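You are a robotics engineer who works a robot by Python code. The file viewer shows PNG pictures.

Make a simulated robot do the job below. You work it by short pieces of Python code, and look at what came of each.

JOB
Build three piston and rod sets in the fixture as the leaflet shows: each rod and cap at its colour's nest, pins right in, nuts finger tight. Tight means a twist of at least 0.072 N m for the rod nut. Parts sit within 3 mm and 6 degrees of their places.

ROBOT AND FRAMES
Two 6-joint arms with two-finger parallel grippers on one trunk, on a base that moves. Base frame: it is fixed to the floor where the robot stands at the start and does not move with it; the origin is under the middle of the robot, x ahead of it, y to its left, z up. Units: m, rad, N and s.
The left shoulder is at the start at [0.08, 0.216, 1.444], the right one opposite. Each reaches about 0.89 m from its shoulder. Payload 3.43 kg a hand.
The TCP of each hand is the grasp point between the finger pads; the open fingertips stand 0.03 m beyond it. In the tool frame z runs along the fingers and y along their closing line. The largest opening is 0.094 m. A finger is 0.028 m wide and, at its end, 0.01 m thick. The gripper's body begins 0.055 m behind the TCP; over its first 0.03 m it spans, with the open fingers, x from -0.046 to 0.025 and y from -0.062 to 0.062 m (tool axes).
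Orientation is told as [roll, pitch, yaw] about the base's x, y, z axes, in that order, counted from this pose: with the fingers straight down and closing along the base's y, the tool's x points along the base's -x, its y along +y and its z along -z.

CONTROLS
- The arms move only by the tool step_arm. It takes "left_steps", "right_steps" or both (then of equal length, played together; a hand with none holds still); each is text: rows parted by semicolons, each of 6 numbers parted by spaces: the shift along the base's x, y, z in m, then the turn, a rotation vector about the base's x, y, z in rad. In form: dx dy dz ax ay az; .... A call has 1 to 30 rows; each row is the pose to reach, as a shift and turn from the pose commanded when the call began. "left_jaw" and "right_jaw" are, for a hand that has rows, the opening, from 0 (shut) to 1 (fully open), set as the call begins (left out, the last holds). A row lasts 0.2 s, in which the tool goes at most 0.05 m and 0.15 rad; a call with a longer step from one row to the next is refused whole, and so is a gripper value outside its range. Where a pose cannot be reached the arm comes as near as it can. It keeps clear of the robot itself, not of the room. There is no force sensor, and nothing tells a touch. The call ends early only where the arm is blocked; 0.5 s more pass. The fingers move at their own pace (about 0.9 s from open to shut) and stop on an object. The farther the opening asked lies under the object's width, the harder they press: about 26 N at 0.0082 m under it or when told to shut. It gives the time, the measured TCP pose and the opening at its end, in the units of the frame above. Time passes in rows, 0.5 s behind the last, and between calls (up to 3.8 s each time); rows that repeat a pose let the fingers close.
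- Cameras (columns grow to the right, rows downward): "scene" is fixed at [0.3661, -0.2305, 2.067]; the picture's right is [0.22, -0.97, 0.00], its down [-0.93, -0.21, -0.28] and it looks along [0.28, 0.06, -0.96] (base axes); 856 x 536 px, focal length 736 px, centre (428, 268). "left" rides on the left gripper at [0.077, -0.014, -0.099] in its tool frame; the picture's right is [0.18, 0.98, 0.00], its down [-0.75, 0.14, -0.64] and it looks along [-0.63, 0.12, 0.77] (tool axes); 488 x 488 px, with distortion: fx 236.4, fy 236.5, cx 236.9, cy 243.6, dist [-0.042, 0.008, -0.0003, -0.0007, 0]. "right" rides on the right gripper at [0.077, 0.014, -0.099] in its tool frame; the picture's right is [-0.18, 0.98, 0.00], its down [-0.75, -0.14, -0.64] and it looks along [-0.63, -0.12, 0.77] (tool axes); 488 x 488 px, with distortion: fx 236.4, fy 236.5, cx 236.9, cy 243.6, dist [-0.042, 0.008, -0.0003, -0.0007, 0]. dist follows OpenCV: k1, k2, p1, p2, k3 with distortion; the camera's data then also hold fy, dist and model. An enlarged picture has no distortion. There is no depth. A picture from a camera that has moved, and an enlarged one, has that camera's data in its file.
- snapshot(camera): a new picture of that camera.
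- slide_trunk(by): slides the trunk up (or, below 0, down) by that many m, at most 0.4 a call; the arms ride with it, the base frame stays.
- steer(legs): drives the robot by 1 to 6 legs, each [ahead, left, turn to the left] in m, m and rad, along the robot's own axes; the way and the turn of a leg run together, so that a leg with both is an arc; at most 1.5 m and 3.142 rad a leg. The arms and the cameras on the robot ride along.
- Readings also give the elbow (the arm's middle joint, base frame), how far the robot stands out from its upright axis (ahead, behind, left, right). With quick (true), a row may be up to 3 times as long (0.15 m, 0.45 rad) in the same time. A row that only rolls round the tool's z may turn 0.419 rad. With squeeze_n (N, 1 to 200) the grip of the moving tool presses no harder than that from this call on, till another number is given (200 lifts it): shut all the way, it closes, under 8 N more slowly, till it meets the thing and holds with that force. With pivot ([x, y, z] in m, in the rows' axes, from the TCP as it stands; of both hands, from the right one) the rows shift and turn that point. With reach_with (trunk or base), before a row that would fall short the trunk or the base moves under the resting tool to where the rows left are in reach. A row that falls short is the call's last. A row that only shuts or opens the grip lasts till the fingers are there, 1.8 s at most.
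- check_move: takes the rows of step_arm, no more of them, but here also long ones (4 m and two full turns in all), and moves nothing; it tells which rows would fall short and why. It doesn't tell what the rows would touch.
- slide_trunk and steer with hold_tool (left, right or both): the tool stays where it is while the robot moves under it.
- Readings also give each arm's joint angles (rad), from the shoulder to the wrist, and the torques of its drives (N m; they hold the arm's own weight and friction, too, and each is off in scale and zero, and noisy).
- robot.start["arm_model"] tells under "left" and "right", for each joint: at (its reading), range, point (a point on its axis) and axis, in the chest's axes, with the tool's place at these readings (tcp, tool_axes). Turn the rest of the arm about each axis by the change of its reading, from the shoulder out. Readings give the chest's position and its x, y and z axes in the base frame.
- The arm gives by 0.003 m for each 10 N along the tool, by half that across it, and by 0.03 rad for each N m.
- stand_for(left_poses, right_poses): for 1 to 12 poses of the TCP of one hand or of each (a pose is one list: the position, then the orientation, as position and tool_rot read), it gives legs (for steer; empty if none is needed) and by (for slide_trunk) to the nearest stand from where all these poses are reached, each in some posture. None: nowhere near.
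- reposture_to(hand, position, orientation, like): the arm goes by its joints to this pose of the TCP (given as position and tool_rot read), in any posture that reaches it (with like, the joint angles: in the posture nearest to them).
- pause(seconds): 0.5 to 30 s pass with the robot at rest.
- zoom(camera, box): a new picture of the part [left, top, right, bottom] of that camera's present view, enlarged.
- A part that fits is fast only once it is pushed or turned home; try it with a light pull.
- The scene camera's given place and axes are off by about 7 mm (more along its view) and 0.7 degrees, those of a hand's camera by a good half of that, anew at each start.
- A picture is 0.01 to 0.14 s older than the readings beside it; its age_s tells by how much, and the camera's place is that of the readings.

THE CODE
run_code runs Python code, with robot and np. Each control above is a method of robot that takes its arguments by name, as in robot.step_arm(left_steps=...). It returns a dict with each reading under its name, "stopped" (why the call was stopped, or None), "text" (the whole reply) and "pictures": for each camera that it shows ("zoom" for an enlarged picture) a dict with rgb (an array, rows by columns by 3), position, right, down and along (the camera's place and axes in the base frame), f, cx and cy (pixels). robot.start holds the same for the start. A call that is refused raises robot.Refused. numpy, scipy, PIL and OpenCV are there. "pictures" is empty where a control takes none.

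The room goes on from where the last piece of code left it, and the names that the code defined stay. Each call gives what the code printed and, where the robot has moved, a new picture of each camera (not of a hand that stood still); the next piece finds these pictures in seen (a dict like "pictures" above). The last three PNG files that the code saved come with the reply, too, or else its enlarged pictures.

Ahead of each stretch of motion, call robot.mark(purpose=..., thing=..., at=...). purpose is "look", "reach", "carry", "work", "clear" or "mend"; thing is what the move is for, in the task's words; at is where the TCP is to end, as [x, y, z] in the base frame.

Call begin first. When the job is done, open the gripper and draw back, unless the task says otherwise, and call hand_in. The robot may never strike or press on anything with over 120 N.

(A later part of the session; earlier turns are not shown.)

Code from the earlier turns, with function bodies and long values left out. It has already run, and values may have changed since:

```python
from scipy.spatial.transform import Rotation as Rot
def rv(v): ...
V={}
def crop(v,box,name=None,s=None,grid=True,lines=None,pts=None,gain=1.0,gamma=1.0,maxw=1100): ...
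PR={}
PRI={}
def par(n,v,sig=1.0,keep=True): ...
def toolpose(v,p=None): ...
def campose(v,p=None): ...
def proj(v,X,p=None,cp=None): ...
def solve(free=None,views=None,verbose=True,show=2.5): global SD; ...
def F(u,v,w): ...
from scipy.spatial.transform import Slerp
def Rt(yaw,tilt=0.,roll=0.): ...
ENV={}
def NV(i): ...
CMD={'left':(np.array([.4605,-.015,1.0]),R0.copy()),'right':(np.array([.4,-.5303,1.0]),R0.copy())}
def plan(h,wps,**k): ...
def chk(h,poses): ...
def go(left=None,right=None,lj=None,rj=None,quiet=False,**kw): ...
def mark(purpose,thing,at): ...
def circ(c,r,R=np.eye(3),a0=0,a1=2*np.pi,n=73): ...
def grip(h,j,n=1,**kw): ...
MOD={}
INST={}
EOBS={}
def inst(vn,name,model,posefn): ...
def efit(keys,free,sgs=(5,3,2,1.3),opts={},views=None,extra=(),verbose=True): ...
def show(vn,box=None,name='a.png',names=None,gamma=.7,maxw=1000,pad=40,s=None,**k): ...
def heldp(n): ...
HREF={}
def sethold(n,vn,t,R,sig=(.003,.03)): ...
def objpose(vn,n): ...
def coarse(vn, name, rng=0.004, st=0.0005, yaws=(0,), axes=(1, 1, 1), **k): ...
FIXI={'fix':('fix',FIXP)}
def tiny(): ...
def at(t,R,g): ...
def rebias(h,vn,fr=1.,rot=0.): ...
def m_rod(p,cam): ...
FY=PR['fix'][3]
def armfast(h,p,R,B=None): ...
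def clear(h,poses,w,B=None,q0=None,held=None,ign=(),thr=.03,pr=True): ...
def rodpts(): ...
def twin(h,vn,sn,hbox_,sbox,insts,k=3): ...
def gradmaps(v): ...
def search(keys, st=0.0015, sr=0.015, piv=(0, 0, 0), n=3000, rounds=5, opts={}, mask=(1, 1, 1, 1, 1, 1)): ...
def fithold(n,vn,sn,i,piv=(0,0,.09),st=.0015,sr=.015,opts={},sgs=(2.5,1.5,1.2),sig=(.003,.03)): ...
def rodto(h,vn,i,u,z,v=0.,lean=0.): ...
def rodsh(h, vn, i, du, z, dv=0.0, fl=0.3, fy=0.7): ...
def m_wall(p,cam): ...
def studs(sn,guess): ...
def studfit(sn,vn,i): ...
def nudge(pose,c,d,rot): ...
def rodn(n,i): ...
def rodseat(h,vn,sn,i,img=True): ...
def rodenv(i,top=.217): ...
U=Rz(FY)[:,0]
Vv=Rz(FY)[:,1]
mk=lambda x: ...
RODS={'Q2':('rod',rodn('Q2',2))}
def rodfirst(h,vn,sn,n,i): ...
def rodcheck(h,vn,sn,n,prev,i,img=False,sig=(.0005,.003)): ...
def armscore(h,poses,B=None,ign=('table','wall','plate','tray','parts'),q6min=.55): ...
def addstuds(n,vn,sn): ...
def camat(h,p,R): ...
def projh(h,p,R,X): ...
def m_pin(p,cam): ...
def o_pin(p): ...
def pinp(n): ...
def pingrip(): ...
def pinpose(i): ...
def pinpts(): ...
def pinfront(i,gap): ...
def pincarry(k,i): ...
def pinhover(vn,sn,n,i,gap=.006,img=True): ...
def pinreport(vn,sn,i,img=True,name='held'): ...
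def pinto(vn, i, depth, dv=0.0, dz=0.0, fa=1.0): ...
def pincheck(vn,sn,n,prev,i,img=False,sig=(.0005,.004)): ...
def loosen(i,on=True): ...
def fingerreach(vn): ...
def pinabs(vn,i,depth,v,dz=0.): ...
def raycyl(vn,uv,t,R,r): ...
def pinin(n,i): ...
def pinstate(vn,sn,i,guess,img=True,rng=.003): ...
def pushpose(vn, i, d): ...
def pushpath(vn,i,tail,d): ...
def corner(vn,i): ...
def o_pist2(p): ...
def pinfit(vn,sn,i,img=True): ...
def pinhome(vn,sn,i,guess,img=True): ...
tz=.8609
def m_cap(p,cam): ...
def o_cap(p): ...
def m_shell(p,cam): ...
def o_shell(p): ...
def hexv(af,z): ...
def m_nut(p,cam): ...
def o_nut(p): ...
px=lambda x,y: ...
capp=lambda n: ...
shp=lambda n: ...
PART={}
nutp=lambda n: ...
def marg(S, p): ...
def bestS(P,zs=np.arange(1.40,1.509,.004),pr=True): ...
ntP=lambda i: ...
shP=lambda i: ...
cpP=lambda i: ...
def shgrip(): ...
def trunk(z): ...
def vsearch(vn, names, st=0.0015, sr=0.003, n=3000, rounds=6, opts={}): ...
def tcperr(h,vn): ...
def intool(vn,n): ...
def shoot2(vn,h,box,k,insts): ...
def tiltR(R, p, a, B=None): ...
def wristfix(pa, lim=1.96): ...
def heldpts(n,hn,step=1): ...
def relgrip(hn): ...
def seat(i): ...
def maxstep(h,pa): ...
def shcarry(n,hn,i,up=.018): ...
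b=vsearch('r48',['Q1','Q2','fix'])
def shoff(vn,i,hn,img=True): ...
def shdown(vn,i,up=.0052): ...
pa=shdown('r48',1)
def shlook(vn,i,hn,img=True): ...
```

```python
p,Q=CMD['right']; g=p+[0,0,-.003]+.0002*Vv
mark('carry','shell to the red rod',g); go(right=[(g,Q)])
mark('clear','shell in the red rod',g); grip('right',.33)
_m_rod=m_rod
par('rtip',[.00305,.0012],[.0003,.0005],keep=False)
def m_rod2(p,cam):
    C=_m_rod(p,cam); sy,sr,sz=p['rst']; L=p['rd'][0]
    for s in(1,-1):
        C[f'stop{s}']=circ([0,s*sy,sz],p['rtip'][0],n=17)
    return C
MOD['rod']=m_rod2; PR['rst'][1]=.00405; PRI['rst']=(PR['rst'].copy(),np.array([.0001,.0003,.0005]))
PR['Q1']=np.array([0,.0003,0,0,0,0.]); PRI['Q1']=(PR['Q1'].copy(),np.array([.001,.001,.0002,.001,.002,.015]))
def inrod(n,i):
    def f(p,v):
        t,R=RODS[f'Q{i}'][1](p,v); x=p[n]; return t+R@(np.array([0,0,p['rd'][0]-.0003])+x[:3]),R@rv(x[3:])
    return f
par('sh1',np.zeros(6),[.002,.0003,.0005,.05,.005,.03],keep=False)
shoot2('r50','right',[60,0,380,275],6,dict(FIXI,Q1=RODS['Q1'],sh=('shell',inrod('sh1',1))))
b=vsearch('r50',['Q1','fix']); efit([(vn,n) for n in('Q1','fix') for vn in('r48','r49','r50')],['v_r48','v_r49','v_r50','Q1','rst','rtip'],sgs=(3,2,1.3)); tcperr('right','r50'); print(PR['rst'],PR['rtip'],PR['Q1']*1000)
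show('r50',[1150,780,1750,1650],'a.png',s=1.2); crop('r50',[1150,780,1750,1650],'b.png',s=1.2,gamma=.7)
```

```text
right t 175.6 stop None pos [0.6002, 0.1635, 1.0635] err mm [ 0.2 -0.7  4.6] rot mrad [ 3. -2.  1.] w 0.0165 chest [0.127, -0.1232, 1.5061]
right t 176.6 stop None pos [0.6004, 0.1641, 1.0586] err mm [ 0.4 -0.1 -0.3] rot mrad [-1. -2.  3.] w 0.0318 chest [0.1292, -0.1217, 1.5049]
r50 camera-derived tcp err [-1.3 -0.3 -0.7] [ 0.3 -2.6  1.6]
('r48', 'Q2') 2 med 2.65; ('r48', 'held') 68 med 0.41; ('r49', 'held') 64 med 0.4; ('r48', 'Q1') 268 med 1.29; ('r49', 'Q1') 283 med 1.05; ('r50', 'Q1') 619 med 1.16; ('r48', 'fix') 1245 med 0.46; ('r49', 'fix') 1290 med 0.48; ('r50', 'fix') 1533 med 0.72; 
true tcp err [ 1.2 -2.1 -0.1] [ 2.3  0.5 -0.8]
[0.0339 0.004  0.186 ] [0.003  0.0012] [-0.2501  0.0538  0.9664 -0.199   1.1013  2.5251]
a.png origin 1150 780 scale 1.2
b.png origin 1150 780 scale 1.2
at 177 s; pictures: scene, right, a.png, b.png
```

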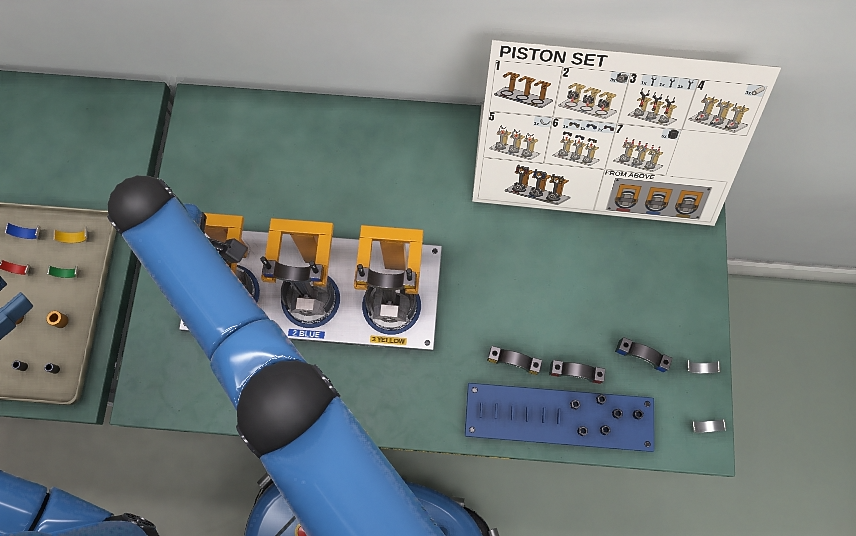

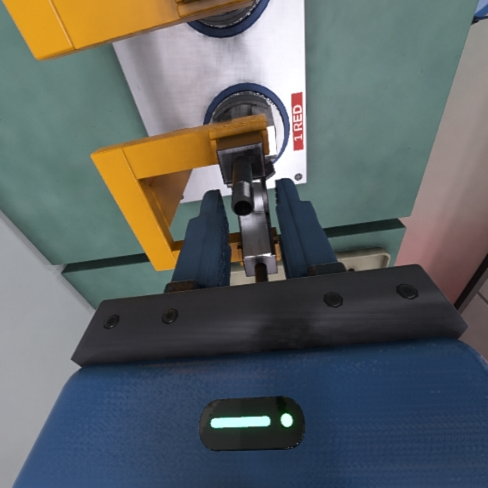

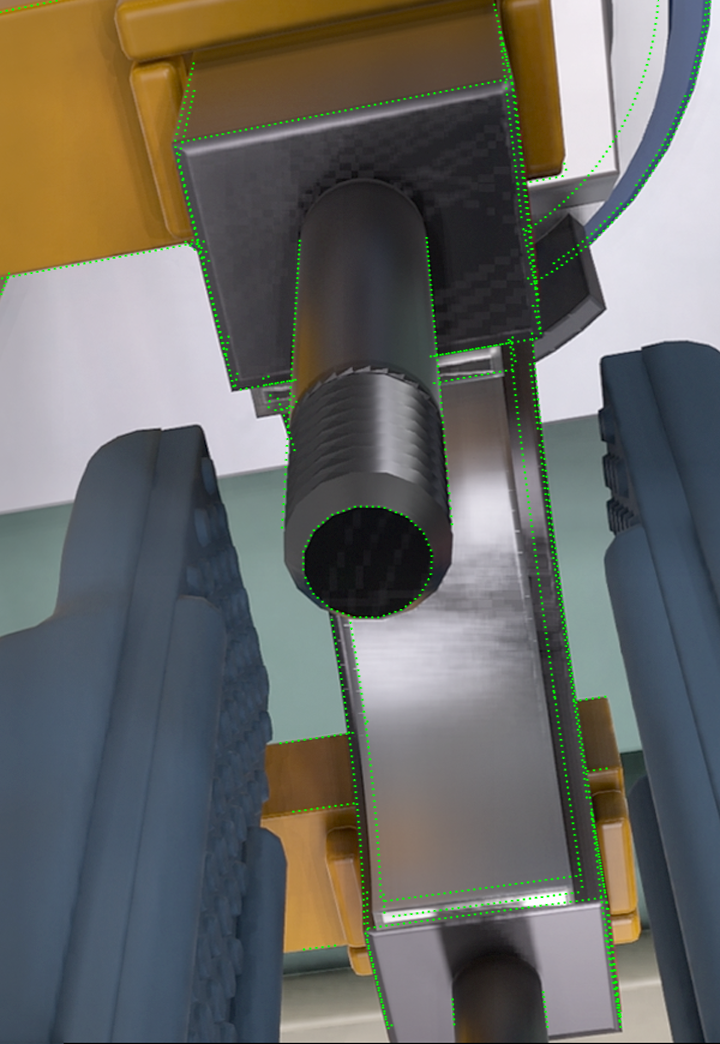

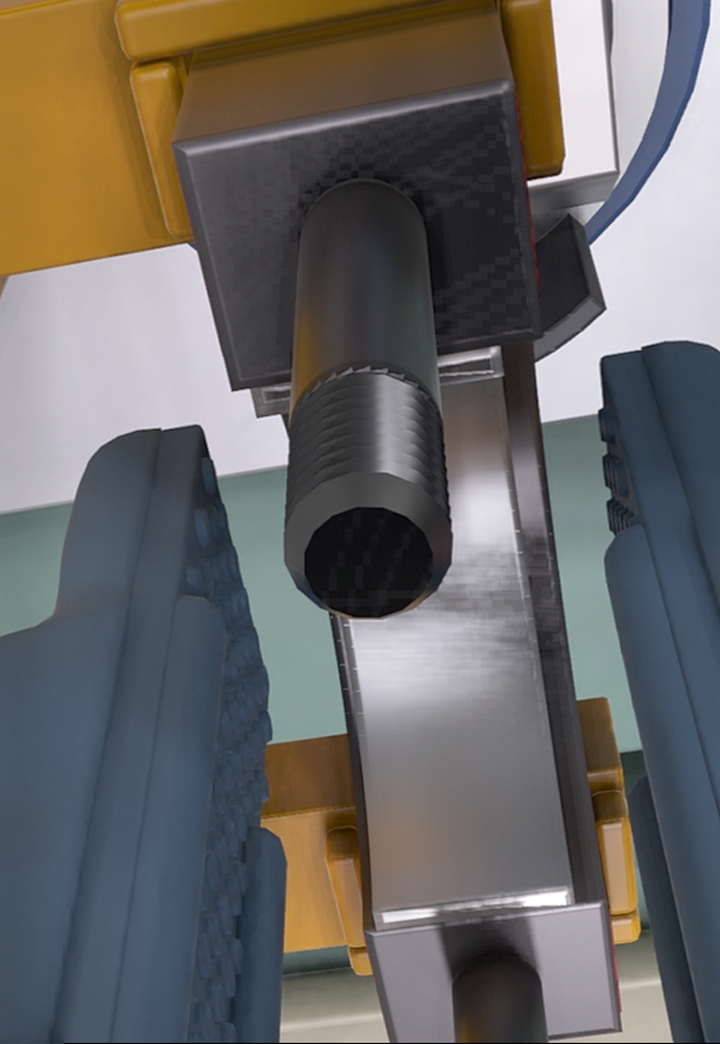

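```python
PR['rd'][2]=.04174; PR['rd'][3]=.01035; PR['rst'][0]=.03386
PRI['Q1']=(np.array([0,.0003,.0003,0,0,0.]),np.array([.001,.001,.0005,.001,.002,.015]))
PR['sh1'][0]=.0006
efit([(vn,n) for n in('Q1','fix') for vn in('r48','r49','r50')]+[('r50','sh')],['v_r48','v_r49','v_r50','Q1','rst','rtip','sh1'],sgs=(3,2,1.3)); tcperr('right','r50'); print(PR['rst'],PR['rtip'],PR['Q1']*1000,PR['sh1']*1000)
show('r50',[1150,780,1750,1650],'a.png',s=1.0)
def shpick(n,i,up=.008):
    pg=np.r_[PR[n][:2],tz+.0312]; Rg=Rt(PR[n][2]+np.pi/2,0); p0,Q=CMD['right']
    wp=[(p0+[0,0,.024],Q,.08),(p0+[0,0,.026]-.055*U,Q,.15),(p0+[0,0,.015]-.075*U-.05*Vv,Q,.22)]
    if i<3: wp+=[(F(-.08,-.24,.15),Q,.22)]
    wp+=[(pg+[0,.02,.075],Rg,.22),(pg+[0,0,.035],Rg,.15),(pg+[0,0,up],Rg,.07)]
    pa,env=wristfix(plan('right',wp,smooth=.4)); print(env.round(2),maxstep('right',pa)); clear('right',pa,.033,thr=.02); chk('right',pa[:-1]+[(pg,Rg)]); return pa,pg,Rg
pa,pg,Rg=shpick('SB',1)
```

```text
('r48', 'Q2') 2 med 4.79; ('r48', 'held') 68 med 0.41; ('r49', 'held') 64 med 0.4; ('r48', 'Q1') 264 med 0.87; ('r49', 'Q1') 283 med 0.53; ('r50', 'Q1') 631 med 0.58; ('r48', 'fix') 1245 med 0.49; ('r49', 'fix') 1289 med 0.49; ('r50', 'fix') 1533 med 0.71; ('r50', 'sh') 156 med 0.55; 
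true tcp err [ 1.2 -2.1 -0.1] [ 2.2  0.5 -0.7]
[0.0339 0.0039 0.1856] [0.0029 0.0012] [-0.2886 -0.254   1.9693  0.0662  0.2463  2.5013] [ 0.846   0.0411 -0.1916 -5.0951 -1.3153  2.7703]
a.png origin 1150 780 scale 1.0
[0.   0.   0.   0.   0.   0.   0.   0.01 0.01 0.01 0.01 0.01 0.01 0.01 0.   0.   0.   0.   0.   0.   0.   0.   0.   0.   0.   0.   0.  ] (np.float64(0.043), 0.004)
right ik err 0.0 q end [ 0.57  0.57  0.74  0.   -1.31 -2.31] max dq 0.2 lim margin [0.92 1.18 0.45 2.86 0.05 0.69]
   finger-Q1a -0@2, finger-SB 8@24, finger-table 9@26, finger-armL1 10@0, finger-Q1t1 11@2, finger-Q1s 16@0, finger-Q1t-1 17@3, finger-armR1 18@0
every row is in reach
at 177 s; pictures: scene, a.png
```

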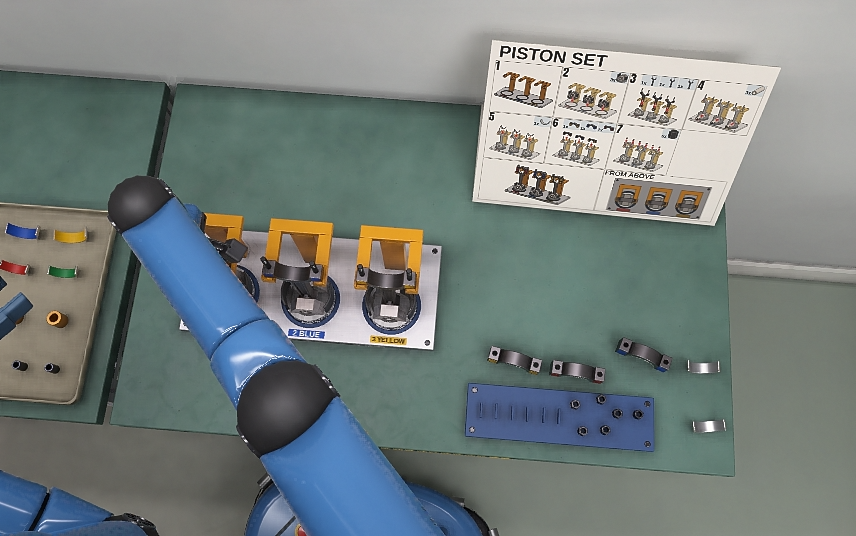

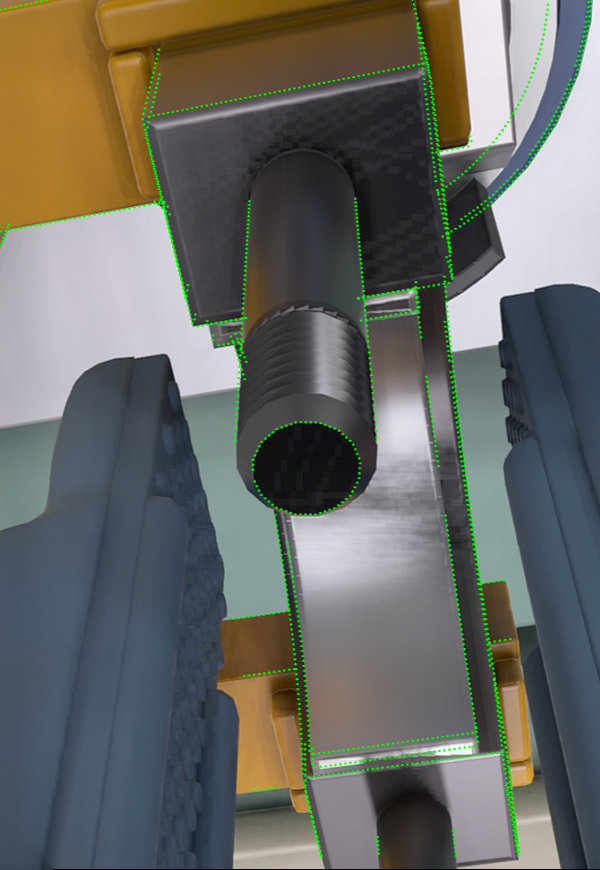

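```python
EOBS.pop(('r48','Q2'),None)
for vn in V:
    if V[vn]['cam']=='scene' or 'v_'+vn not in PR: continue
    out=[]
    for i in(1,2,3):
        X=np.array([F(0,NV(i)+s*.034,h) for s in(1,-1) for h in(.177,.216)]); o,Rc=campose(V[vn]); zc=((X-o)@Rc)[:,2]; u=proj(vn,X); H,W=V[vn]['rgb'].shape[:2]
        ok=[(z>.03 and 0<=a[0]<W and 0<=a[1]<H*.56 and V[vn]['rgb'][int(a[1]),int(a[0])].sum()>0) for a,z in zip(u,zc)]
        if sum(ok)>=2: out.append((i,int(sum(ok)),round(float(zc.mean()),2)))
    if out: print(vn,out,list(INST.get(vn,{})))
print(PR['rd'],PR['fork'],PR['rst'])
```

```text
l14 [(1, 3, 0.23), (2, 4, 0.21), (3, 4, 0.19)] ['fix', 'P1', 'P2', 'P3', 'held']
l15 [(1, 2, 0.19), (2, 2, 0.17), (3, 2, 0.15)] ['fix', 'P1', 'P2', 'P3', 'held']
l16 [(2, 2, 0.18)] ['fix', 'P1', 'P2', 'P3', 'held']
r8 [(2, 4, 0.18), (3, 4, 0.2)] ['fix', 'P1', 'P2', 'P3', 'Q2', 'held']
r9 [(3, 2, 0.16)] ['fix', 'P1', 'P2', 'P3', 'Q2', 'held']
r10 [(3, 2, 0.17)] ['fix', 'P1', 'P2', 'P3', 'Q2', 'held']
l23 [(1, 4, 0.21), (2, 4, 0.19)] ['fix', 'P1', 'P2', 'P3', 'Q2', 'Q3', 'held']
l24 [(1, 2, 0.18), (2, 2, 0.16)] ['fix', 'P1', 'P2', 'P3', 'Q2', 'Q3', 'held']
l25 [(1, 2, 0.18)] ['fix', 'P1', 'P2', 'P3', 'Q2', 'Q3', 'held']
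r48 [(1, 3, 0.13)] ['fix', 'Q2', 'Q3', 'Q1', 'held']
r49 [(1, 3, 0.12)] ['fix', 'Q1', 'held']
r50 [(1, 3, 0.11)] ['fix', 'Q1', 'sh']
[0.1469 0.1275 0.0417 0.0103 0.0252 0.1125 0.0126] [0.0809 0.062  0.0462 0.1574] [0.0339 0.0039 0.1856]
at 177 s; pictures: none, as the robot has not moved
```

```python
sv={k:PR[k].copy() for k in('Q1','Q2','Q3')}; svp={k:PRI[k] for k in sv}
for vn,q in[('l23','Q2'),('r8','Q2')]:
    PR[q]=sv[q].copy(); PRI[q]=(sv[q].copy(),np.array([.001,.001,.003,.002,.003,.015]))
    efit([(vn,q),(vn,'fix')],[q],sgs=(6,4,2,1.3),verbose=False); print(vn,(PR[q]*1000).round(2),(SD[q]*1000).round(2))
    u=proj(vn,F(0,0,.175)); show(vn,[u[0]-330,u[1]-280,u[0]+330,u[1]+280],'a.png' if vn[0]=='l' else 'b.png',names=[q,'fix'],s=1.4)
for k in sv: PR[k]=sv[k]; PRI[k]=svp[k]
```

```text
l23 [-0.6  -0.38  0.69  0.15  0.29  8.68] [0.4  0.26 0.17 1.4  2.22 3.53]
a.png origin -163 241 scale 1.4
r8 [-1.33 -0.81  0.5  -1.26 -1.34 -5.25] [0.39 0.26 0.11 1.3  2.09 3.25]
b.png origin 980 283 scale 1.4
at 177 s; pictures: a.png, b.png
```

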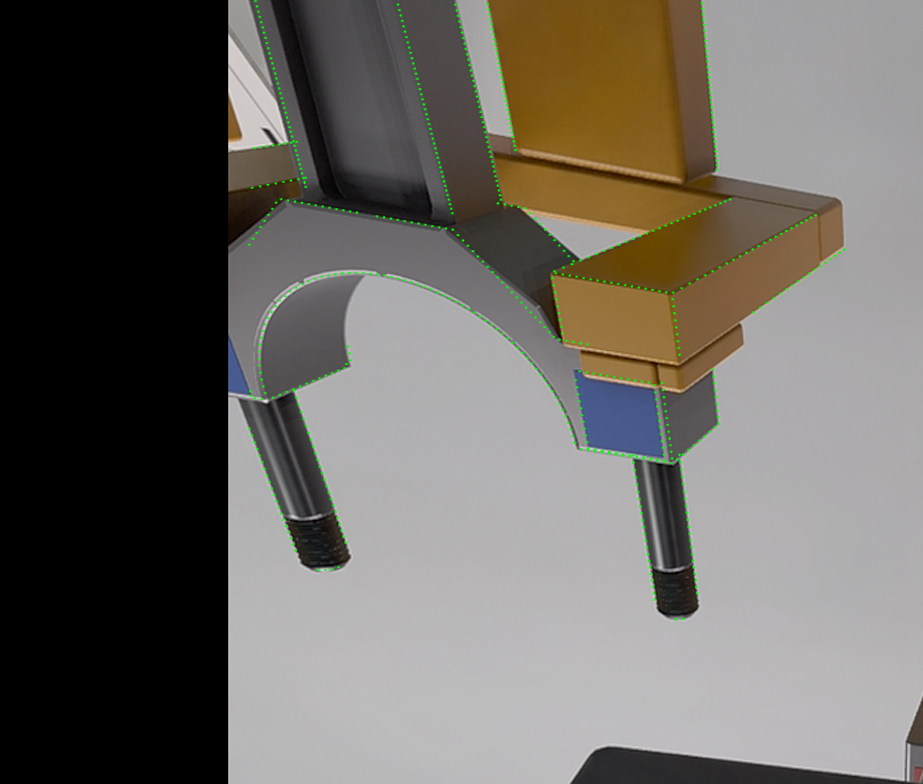

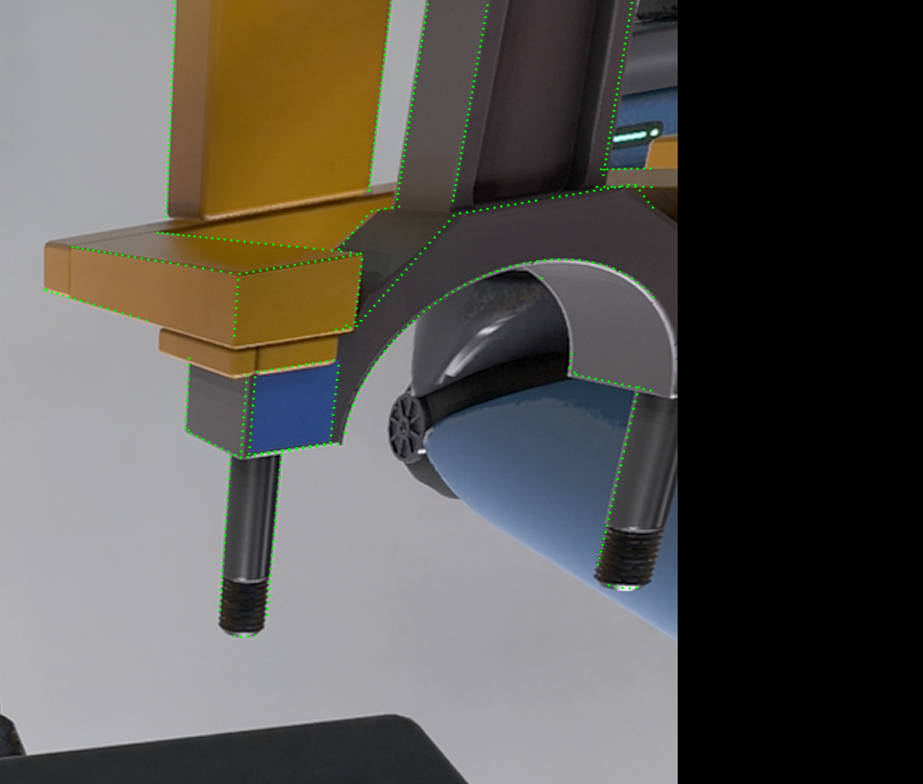

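```python
for i in(1,2,3):
    PR[f'Q{i}'][2]=.0015; PRI[f'Q{i}']=(PR[f'Q{i}'].copy(),np.array([.001,.001,.0015,.001,.002,.015]))
mark('reach','shell',pg); go(right=pa,rj=.35)
def shnear(vn,n,others=()):
    shoot2(vn,'right',[60,0,440,275],5,{k:PART[k] for k in(n,)+tuple(others)})
    b=vsearch(vn,[n]+list(others),st=.002,sr=.002); PRI['v_'+vn]=(np.zeros(6),np.array([.0015,.0015,.001]+[.002]*3))
    efit([(vn,k) for k in INST[vn]],['v_'+vn],sgs=(2,1.3)); tcperr('right',vn); print(b[0],intool(vn,n)[0]*1000)
    show(vn,[950,720,1500,1350],'a.png',s=1.2)
shnear('r51','SB')
```

```text
right t 182.2 stop None pos [0.6508, -0.6176, 0.8996] err mm [-0.1 -1.3 -0.5] rot mrad [ 1.  2. -2.] w 0.0334 chest [0.1294, -0.1222, 1.505]
r51 camera-derived tcp err [-1.8 -1.5 -1.1] [2.  3.2 1.9]
('r51', 'SB') 273 med 0.56; 
true tcp err [-0.9  0.8  0.3] [ 2.1  3.6 -0.4]
1.9551711748342377 [ 0.988  -0.8148 14.6063]
a.png origin 950 720 scale 1.2
at 182 s; pictures: scene, right, a.png
```

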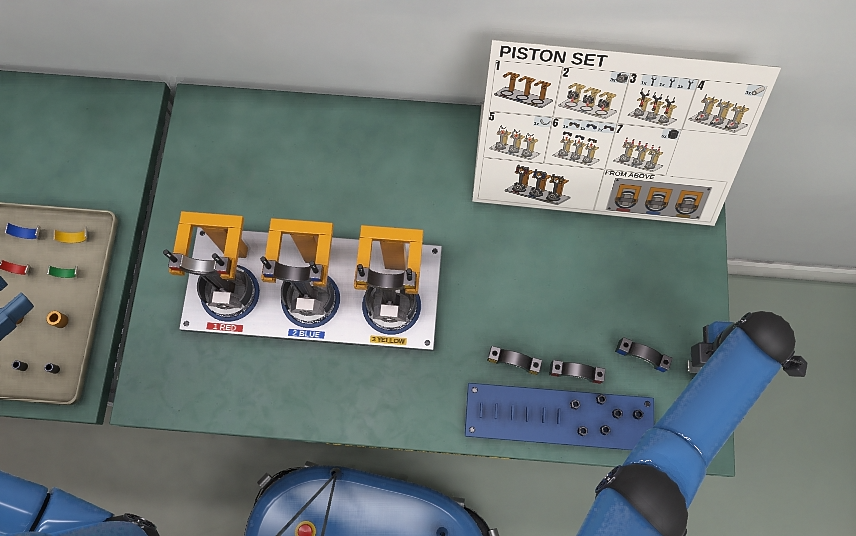

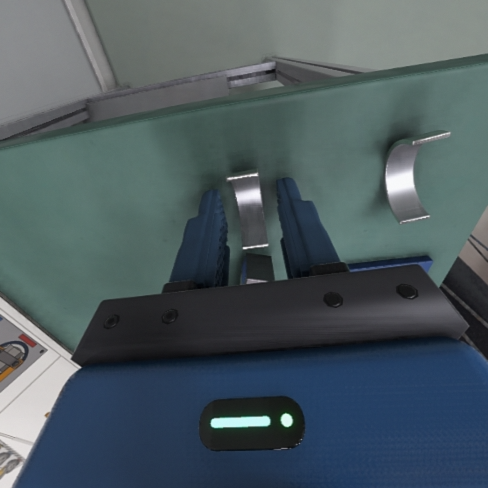

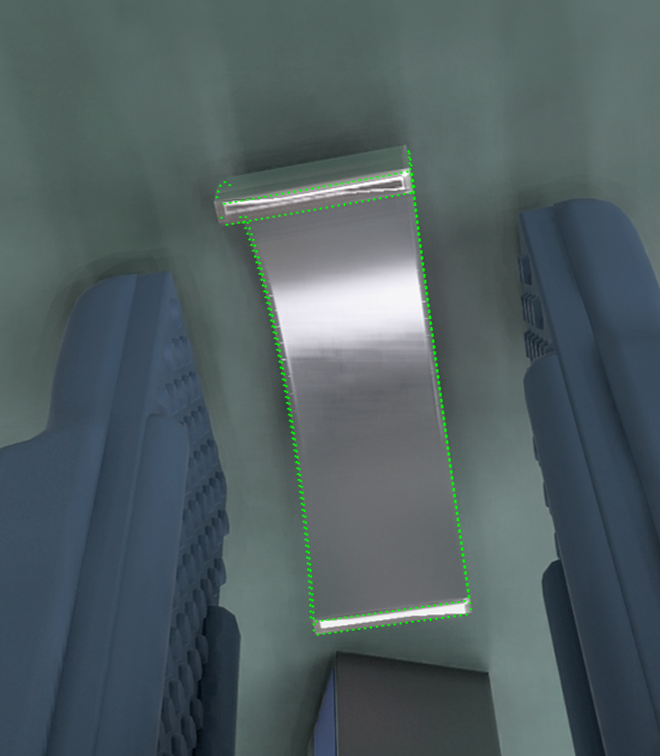

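```python
def shtake(vn,n,vn2,hn,fr=.7):
    rebias('right',vn,fr=fr,rot=0)
    pa=plan('right',[(pg+[0,0,.0002],Rg,.03)],smooth=.2); mark('reach','shell',pg); go(right=pa); grip('right',0)
    shoot2(vn2,'right',[150,120,360,275],6,{}); tt,RR=toolpose(vn2); Q=RR@np.array([[0,-1,0],[-1,0,0],[0,0,-1.]])
    sethold(hn,vn2,tt+RR@[0,0,.006],Q,(.002,.03)); inst(vn2,'held','shell',heldp(hn))
    s,t,R=search([(vn2,'held')],.0012,.01); sethold(hn,vn2,t,R,(.001,.015)); efit([(vn2,'held')],[hn],sgs=(2,1.3)); a,Q=intool(vn2,'held'); print(s,a*1000,Q.round(3))
    show(vn2,[1250,1000,1750,1620],'a.png',s=1.1)
shtake('r51','SB','r52','hsB')
pa=shcarry('SB','hsB',2)
```

```text
right t 183.1 stop None pos [0.6522, -0.6193, 0.8906] err mm [ 1.3 -3.  -1.7] rot mrad [ 1.  2. -2.] w 0.0334 chest [0.1294, -0.1222, 1.505]
right t 184.3 stop None pos [0.6526, -0.6193, 0.8907] err mm [ 1.7 -3.  -1.6] rot mrad [ 1.  2. -2.] w 0.0169 chest [0.1294, -0.1221, 1.505]
r52 camera-derived tcp err [-0.5 -1.4 -0.4] [0.4 0.3 0.4]
('r52', 'held') 172 med 0.77; 
2.173027825174011 [0.6077 0.5853 5.43  ] [[-0.009 -1.    -0.025]
 [-1.     0.009 -0.01 ]
 [ 0.01   0.025 -1.   ]]
a.png origin 1250 1000 scale 1.1
[0.   0.   0.   0.   0.   0.   0.   0.   0.   0.   0.01 0.02 0.04 0.06 0.08 0.09 0.1  0.09 0.08 0.05 0.02 0.01 0.   0.  ] (np.float64(0.043), 0.028)
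right ik err 0.0 q end [-0.72  0.6   1.26  0.   -1.86 -0.99] max dq 0.17 lim margin [1.12 1.25 0.69 2.86 0.05 0.69]
   held-Q2a -3@23, finger-Q2a -2@22, held-Q2t-1 5@21, held-Q2t1 5@21, held-table 6@0, finger-table 7@0, finger-Q2t-1 13@19
every row is in reach
at 184 s; pictures: scene, right, a.png
```

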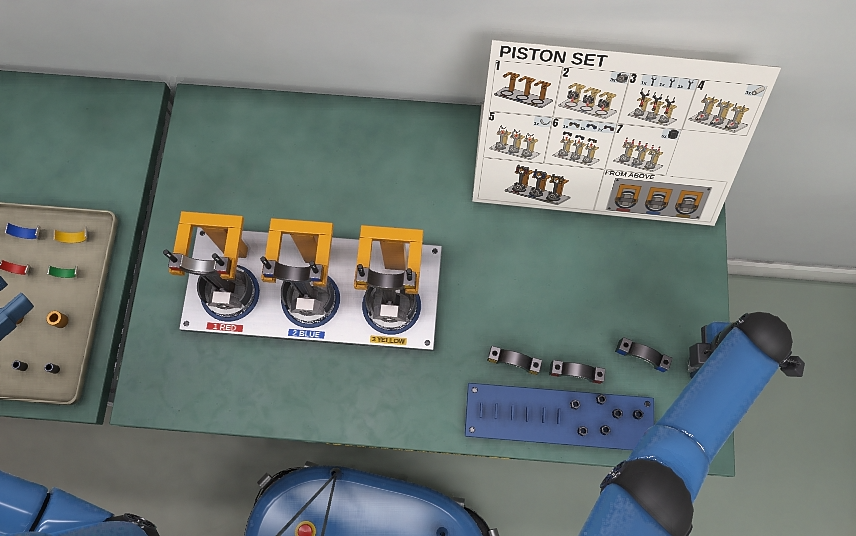

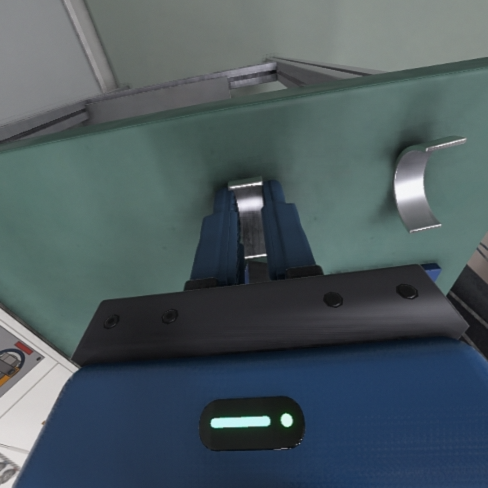

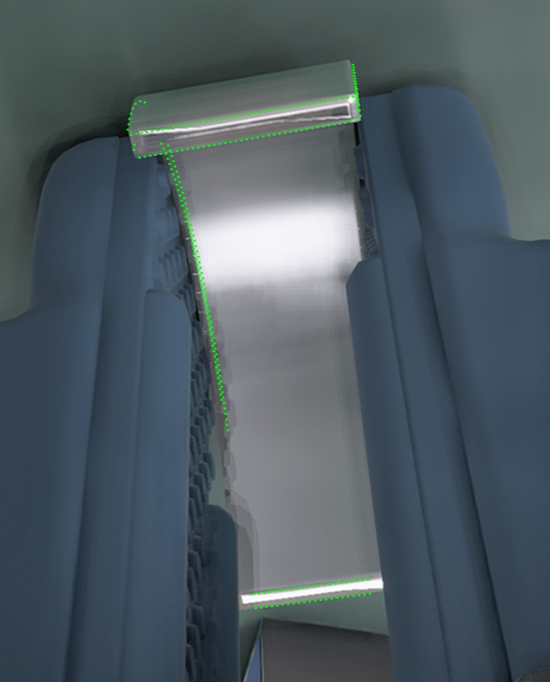

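```python
QS=np.array([[0,-1,0],[-1,0,0],[0,0,-1.]])
def shhold(vn,hn):
    a,Q=intool(vn,'held'); HREF[hn]=QS; par(hn,[a[0],0,a[2],0,0,0],[.001,.0001,.001,.003,.02,.003],keep=False); efit([(vn,'held')],[hn],sgs=(2,1.3)); print(PR[hn]*1000)
shhold('r52','hsB'); pa=shcarry('SB','hsB',2)
mark('carry','shell to the blue rod',pa[-1][0]); go(right=pa)
def shoff(vn,i,hn,img=True):
    efit([(vn,n) for n in(f'Q{i}','fix')],['v_'+vn,f'Q{i}'],sgs=(4,3,2,1.3)); efit([(vn,n) for n in(f'Q{i}','fix','held')],['v_'+vn,f'Q{i}',hn],sgs=(1.5,1.2),verbose=False); tcperr('right',vn)
    t,R=objpose(vn,'held'); ts,Rs=seat(i); print('shell vs seat',((t-ts)@Rs*1000).round(2),(Rot.from_matrix(Rs.T@R).as_rotvec()*1000).round(0),'rod',(PR[f'Q{i}']*1000).round(2),'hold',(PR[hn]*1000).round(2))
    if img: show(vn,[950,620,1450,1370],'a.png',s=1.2)
shlook('r53',2,'hsB')
```

```text
('r52', 'held') 105 med 0.38; 
[ 0.5116 -0.0344  5.8132  0.1469  8.8552 -0.5893]
[0.   0.   0.   0.   0.   0.   0.   0.   0.   0.   0.01 0.02 0.04 0.06 0.08 0.09 0.1  0.09 0.08 0.05 0.03 0.01 0.   0.  ] (np.float64(0.043), 0.028)
right ik err 0.0 q end [-0.72  0.59  1.27  0.   -1.86 -0.99] max dq 0.17 lim margin [1.12 1.25 0.69 2.86 0.05 0.69]
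   finger-Q2a -3@23, held-Q2a -3@23, held-Q2t-1 5@21, held-Q2t1 5@21, held-table 6@0, finger-table 7@0, finger-Q2t-1 13@19
every row is in reach
right t 189.4 stop None pos [0.6215, 0.0248, 1.0763] err mm [ 2.4 -2.5 -0.8] rot mrad [ 1. -5.  3.] w 0.0169 chest [0.1293, -0.1219, 1.505]
r53 camera-derived tcp err [ 0.9 -1.3 -2.2] [ 0.8 -4.1  6.5]
('r53', 'Q2') 275 med 0.62; ('r53', 'fix') 1223 med 0.49; 
true tcp err [ 1.3 -2.9 -1.2] [ 1.3 -2.6  4.4]
shell vs seat [ 0.89 -2.38 15.34] [-12.  -3.   1.] rod [-0.61 -1.04  2.85  0.16  0.35  4.22] hold [ 0.53 -0.01  5.93  0.2  12.99 -0.52]
a.png origin 950 620 scale 1.2
at 189 s; pictures: scene, right, a.png
```

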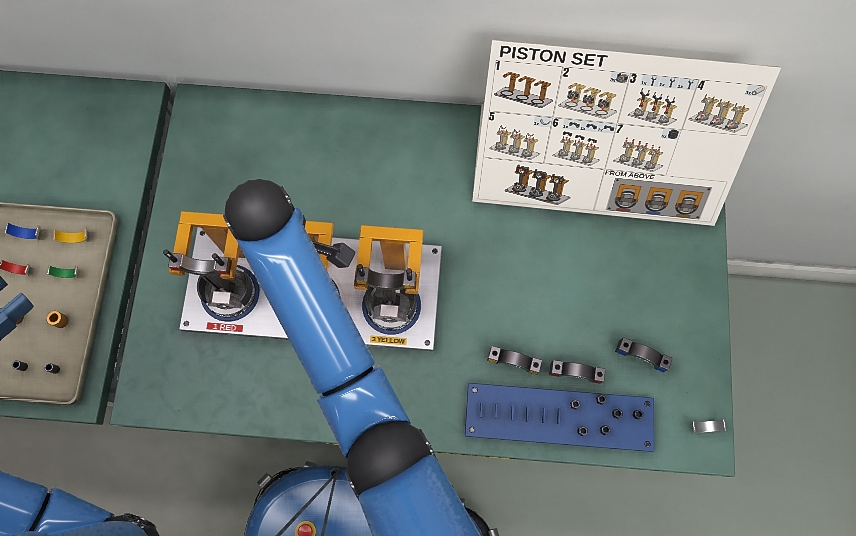

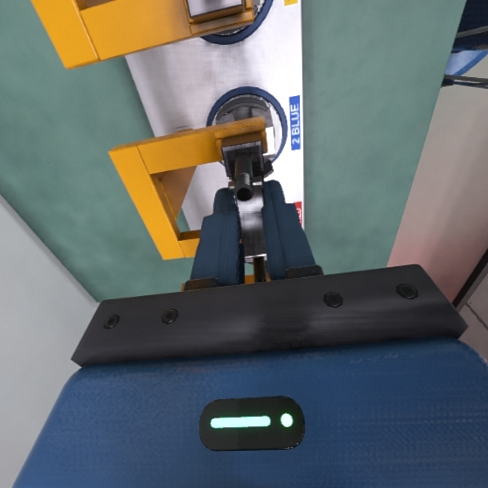

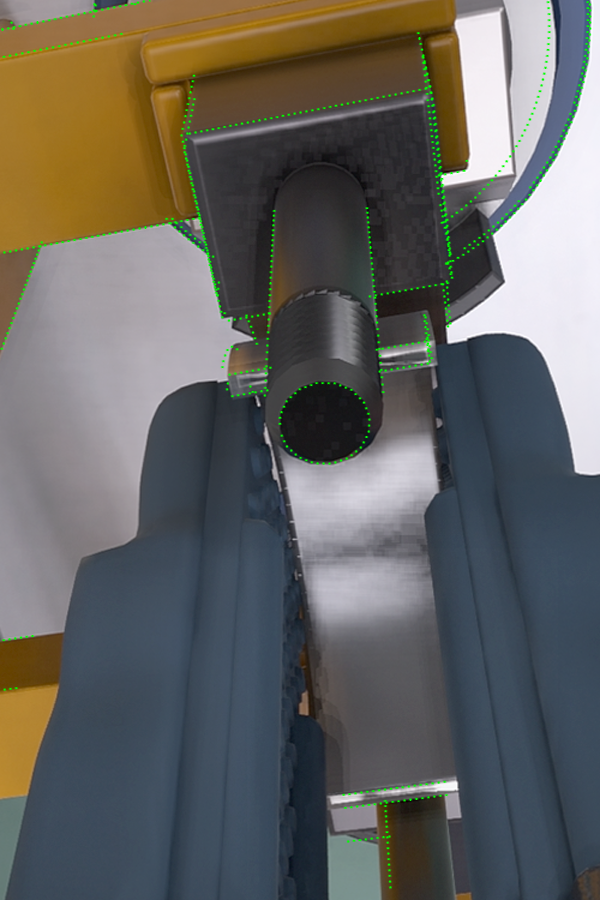

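```python
def shdown(vn,i,zt=1.0648,dv=.0003):
    ts,Rs=seat(i); t,R=objpose(vn,'held'); p,Q=V[vn]['cmd']['right']; d=ts-t+dv*Vv; d[2]=zt-toolpose(vn)[0][2]; print('move',(d@Rs*1000).round(1))
    return plan('right',[(p+[d[0],d[1],.4*d[2]],Q,.03),(p+d,Q,.025)],smooth=.2)
pa=shdown('r53',2); mark('carry','shell to the blue rod',pa[-1][0]); go(right=pa)
shlook('r54',2,'hsB',img=False); print(toolpose('r54')[0]); tiny()
```

```text
move [ -0.9   2.7 -11.1]
right t 190.3 stop None pos [0.6181, 0.0277, 1.0641] err mm [ 0.2 -2.1 -1.9] rot mrad [ 1. -5.  4.] w 0.0169 chest [0.1293, -0.1219, 1.505]
r54 camera-derived tcp err [ 0.4 -1.1 -1.5] [ 0.  -3.5  6.6]
('r54', 'Q2') 294 med 0.58; ('r54', 'fix') 1264 med 0.44; 
true tcp err [ 1.  -3.4 -0.8] [ 1.5 -2.6  4.5]
shell vs seat [-0.97 -0.67  5.7 ] [-13.  -4.  16.] rod [ -0.04  -0.66   1.91   0.14   0.53 -10.52] hold [ 0.61 -0.03  5.82  0.23 13.54 -0.58]
[0.6188 0.0264 1.0652]
at 190 s; pictures: scene, right, t.png
```

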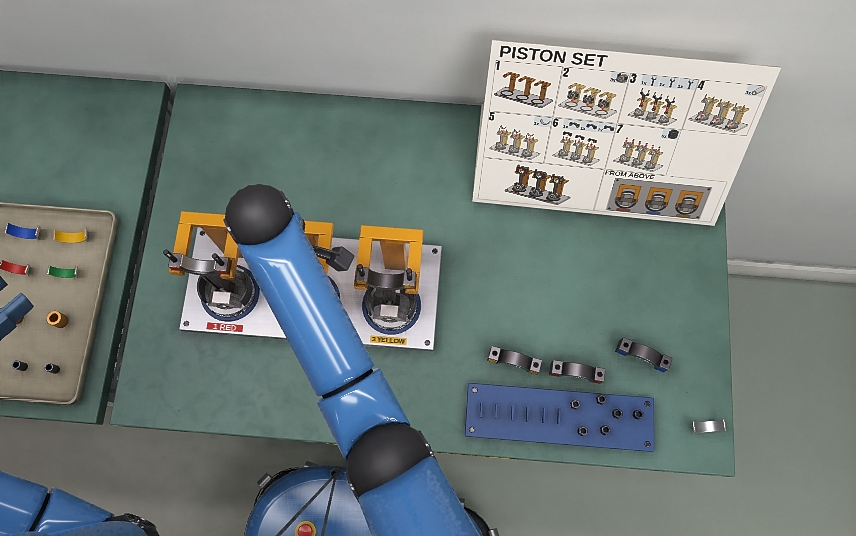

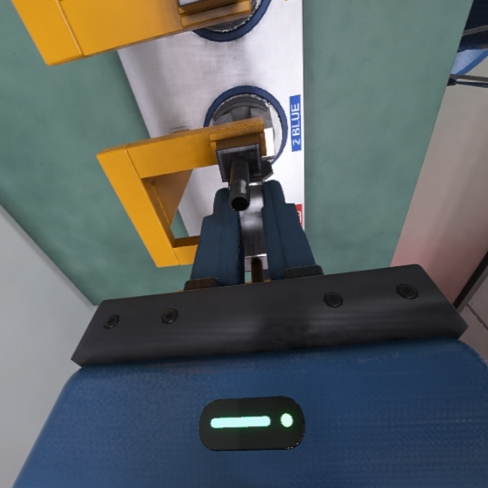

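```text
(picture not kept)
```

```python
mark('clear','shell in the blue rod',CMD['right'][0]); grip('right',.35)
def shseat(vn,i):
    par(f'sh{i}',np.zeros(6),[.002,.0003,.0005,.05,.005,.03],keep=False)
    shoot2(vn,'right',[60,0,380,285],6,dict(FIXI,**{f'Q{i}':RODS[f'Q{i}']}))
    b=vsearch(vn,[f'Q{i}','fix']); efit([(vn,n) for n in(f'Q{i}','fix')],['v_'+vn,f'Q{i}'],sgs=(4,3,2,1.3)); inst(vn,'sh','shell',inrod(f'sh{i}',i))
    b=coarse(vn,'sh',rng=.002,st=.0002,axes=(1,0,0)); PR[f'sh{i}'][0]=b[1][0]; efit([(vn,'sh')],[f'sh{i}'],sgs=(2,1.3),verbose=False); print(PR[f'Q{i}']*1000,PR[f'sh{i}']*1000)
    show(vn,[1150,780,1750,1700],'a.png',s=1.0)
shseat('r55',2)
pa,pg,Rg=shpick('SC',2)
```

```text
right t 191.1 stop None pos [0.6196, 0.0281, 1.0652] err mm [ 1.7 -1.7 -0.8] rot mrad [-2.  5.  5.] w 0.0325 chest [0.1293, -0.122, 1.505]
r55 camera-derived tcp err [ 1.6 -1.9 -2.2] [-1.   6.   6.9]
('r55', 'Q2') 637 med 0.52; ('r55', 'fix') 1550 med 0.46; 
[ -0.0721  -0.6508   1.9482  -0.0685  -0.1867 -10.6947] [-0.541   0.021  -0.1387  2.7242 -0.5489  2.5693]
a.png origin 1150 780 scale 1.0
[0.01 0.02 0.04 0.07 0.08 0.09 0.08 0.07 0.05 0.03 0.02 0.01 0.   0.   0.   0.   0.   0.   0.   0.   0.   0.   0.   0.  ] (np.float64(0.043), 0.025)
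right ik err 0.0 q end [ 0.71  0.33  1.14  0.   -1.47 -2.56] max dq 0.13 lim margin [1.1  1.19 0.69 2.86 0.05 0.44]
   finger-Q2a 3@1, finger-SC 8@21, finger-table 9@23, finger-armL2 12@0, finger-Q2t1 13@2, finger-Q2t-1 16@3, finger-armR2 18@0
every row is in reach
at 191 s; pictures: scene, right, a.png
```

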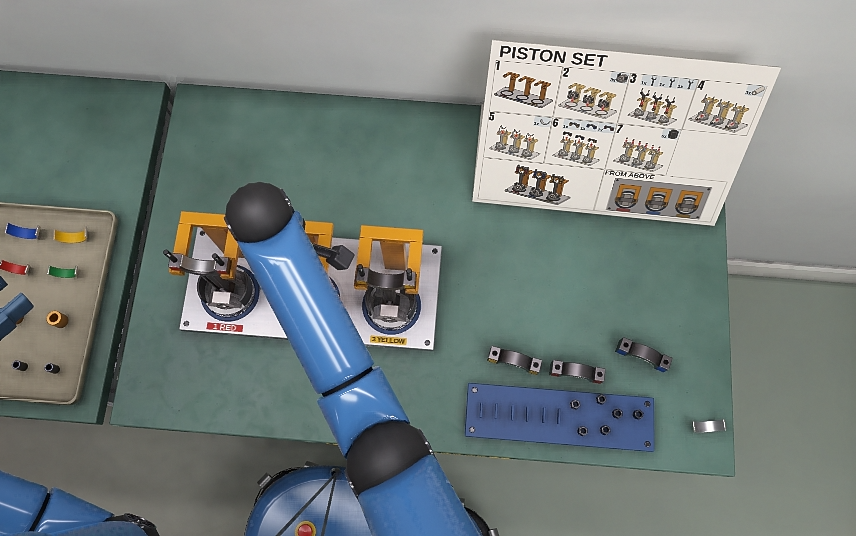

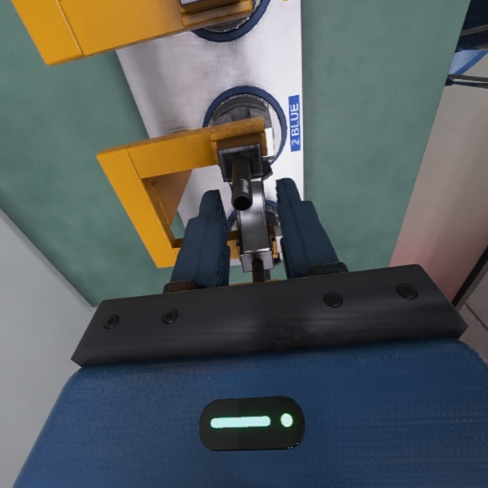

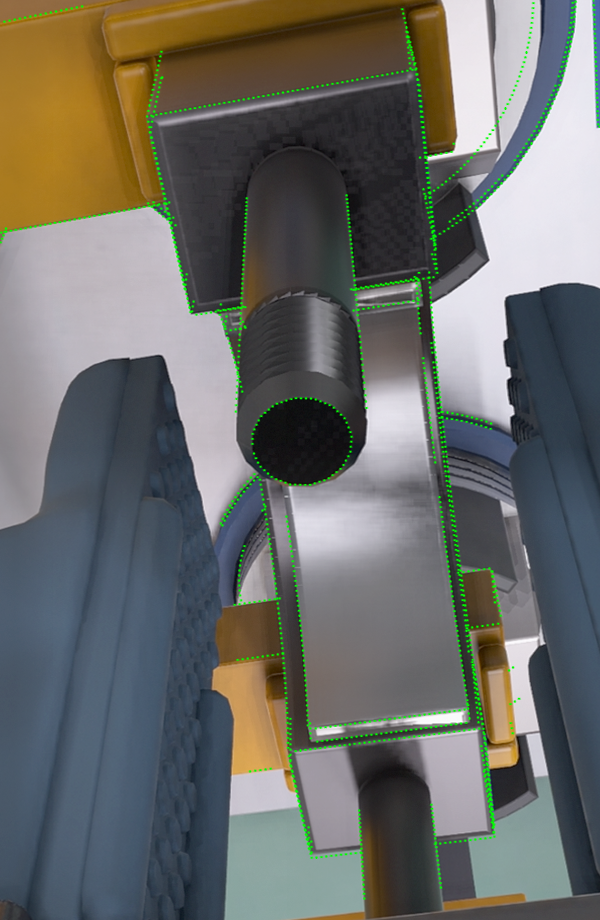

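```python
PR['Q3'][2]=.0019; PRI['Q3']=(PR['Q3'].copy(),np.array([.001,.001,.0005,.001,.002,.015]))
mark('reach','shell',pg); go(right=pa,rj=.35)
shnear('r56','SC')
```

```text
right t 196.2 stop None pos [0.56, -0.6376, 0.8991] err mm [ 0.9 -1.8 -1. ] rot mrad [-4.  2.  1.] w 0.0325 chest [0.1293, -0.1222, 1.505]
r56 camera-derived tcp err [ 0.2 -0.5 -0.3] [-4.3  3.7  3.1]
('r56', 'SC') 280 med 0.46; 
true tcp err [ 0.6  1.1 -0.6] [-4.5  3.9  2. ]
2.007293282849611 [ 0.8326  0.7714 13.7298]
a.png origin 950 720 scale 1.2
at 196 s; pictures: scene, right, a.png
```

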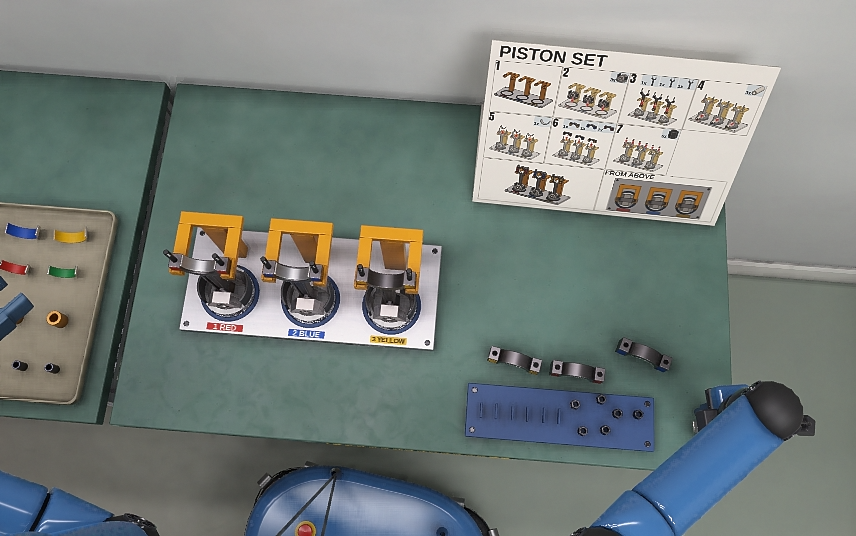

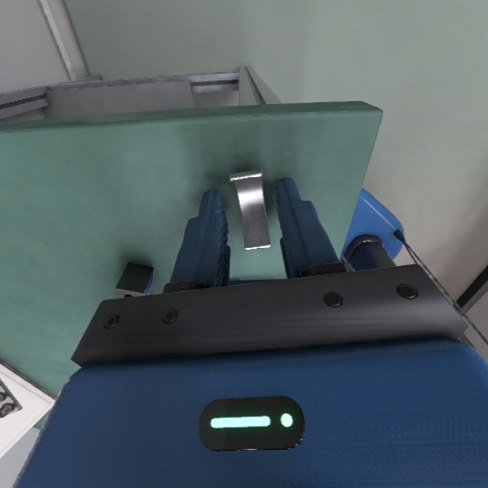

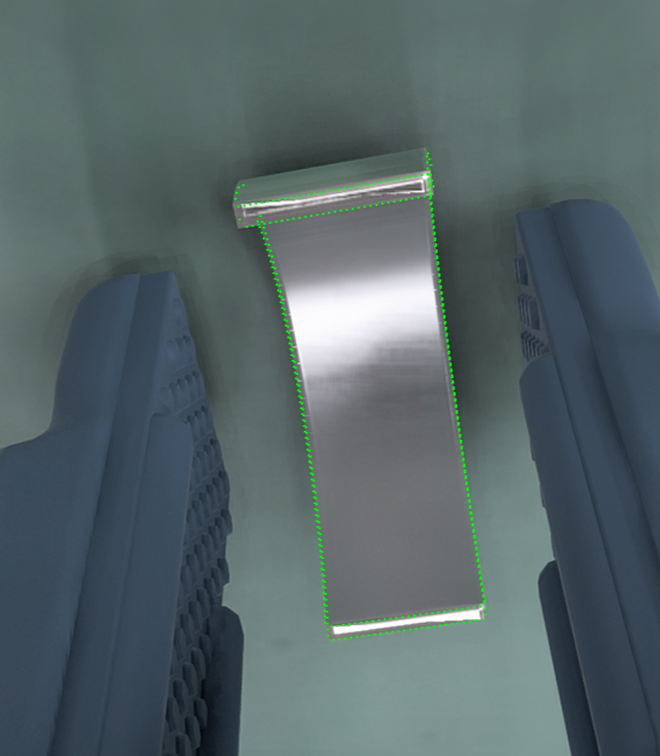

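```python
shtake('r56','SC','r57','hsC'); shhold('r57','hsC')
pa=shcarry('SC','hsC',3,up=.013); print([round(armfast('right',*x)['q6'],3) for x in pa[-9:]]); tiny()
```

```text
right t 197.0 stop None pos [0.5603, -0.6388, 0.8917] err mm [ 1.2 -3.  -0.6] rot mrad [-4.  4.  1.] w 0.0325 chest [0.1295, -0.1218, 1.5059]
right t 198.0 stop None pos [0.5605, -0.6388, 0.8921] err mm [ 1.4 -3.  -0.2] rot mrad [-4.  4.  1.] w 0.0165 chest [0.1294, -0.1217, 1.5059]
r57 camera-derived tcp err [-0.9 -2.2 -0.7] [-4.   3.2  1.3]
('r57', 'held') 110 med 0.24; 
2.0555620660316505 [0.0968 0.1281 5.4015] [[-0.004 -1.    -0.002]
 [-1.     0.004 -0.013]
 [ 0.013  0.001 -1.   ]]
a.png origin 1250 1000 scale 1.1
('r57', 'held') 112 med 0.29; 
[ 0.2246  0.0514  5.2147 -0.718   4.7624  1.0298]
[0.   0.   0.   0.   0.   0.   0.   0.   0.   0.01 0.02 0.05 0.08 0.11 0.13 0.14 0.12 0.09 0.07 0.04 0.  ] (np.float64(0.043), 0.044)
right ik err 0.0 q end [-0.49  0.42  1.55  0.   -1.96 -1.22] max dq 0.13 lim margin [1.16 1.2  0.63 2.86 0.04 0.44]
   finger-Q3a -3@18, held-Q3a -3@19, held-Q3t1 4@18, held-Q3t-1 6@18, held-table 7@0, finger-table 7@0, finger-armL3 14@20, finger-Q3t-1 14@16, finger-Q3t1 15@17
every row is in reach
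[np.float64(1.911), np.float64(1.937), np.float64(1.959), np.float64(1.954), np.float64(1.948), np.float64(1.945), np.float64(1.939), np.float64(1.94), np.float64(1.964)]
at 198 s; pictures: scene, right, a.png, t.png
```

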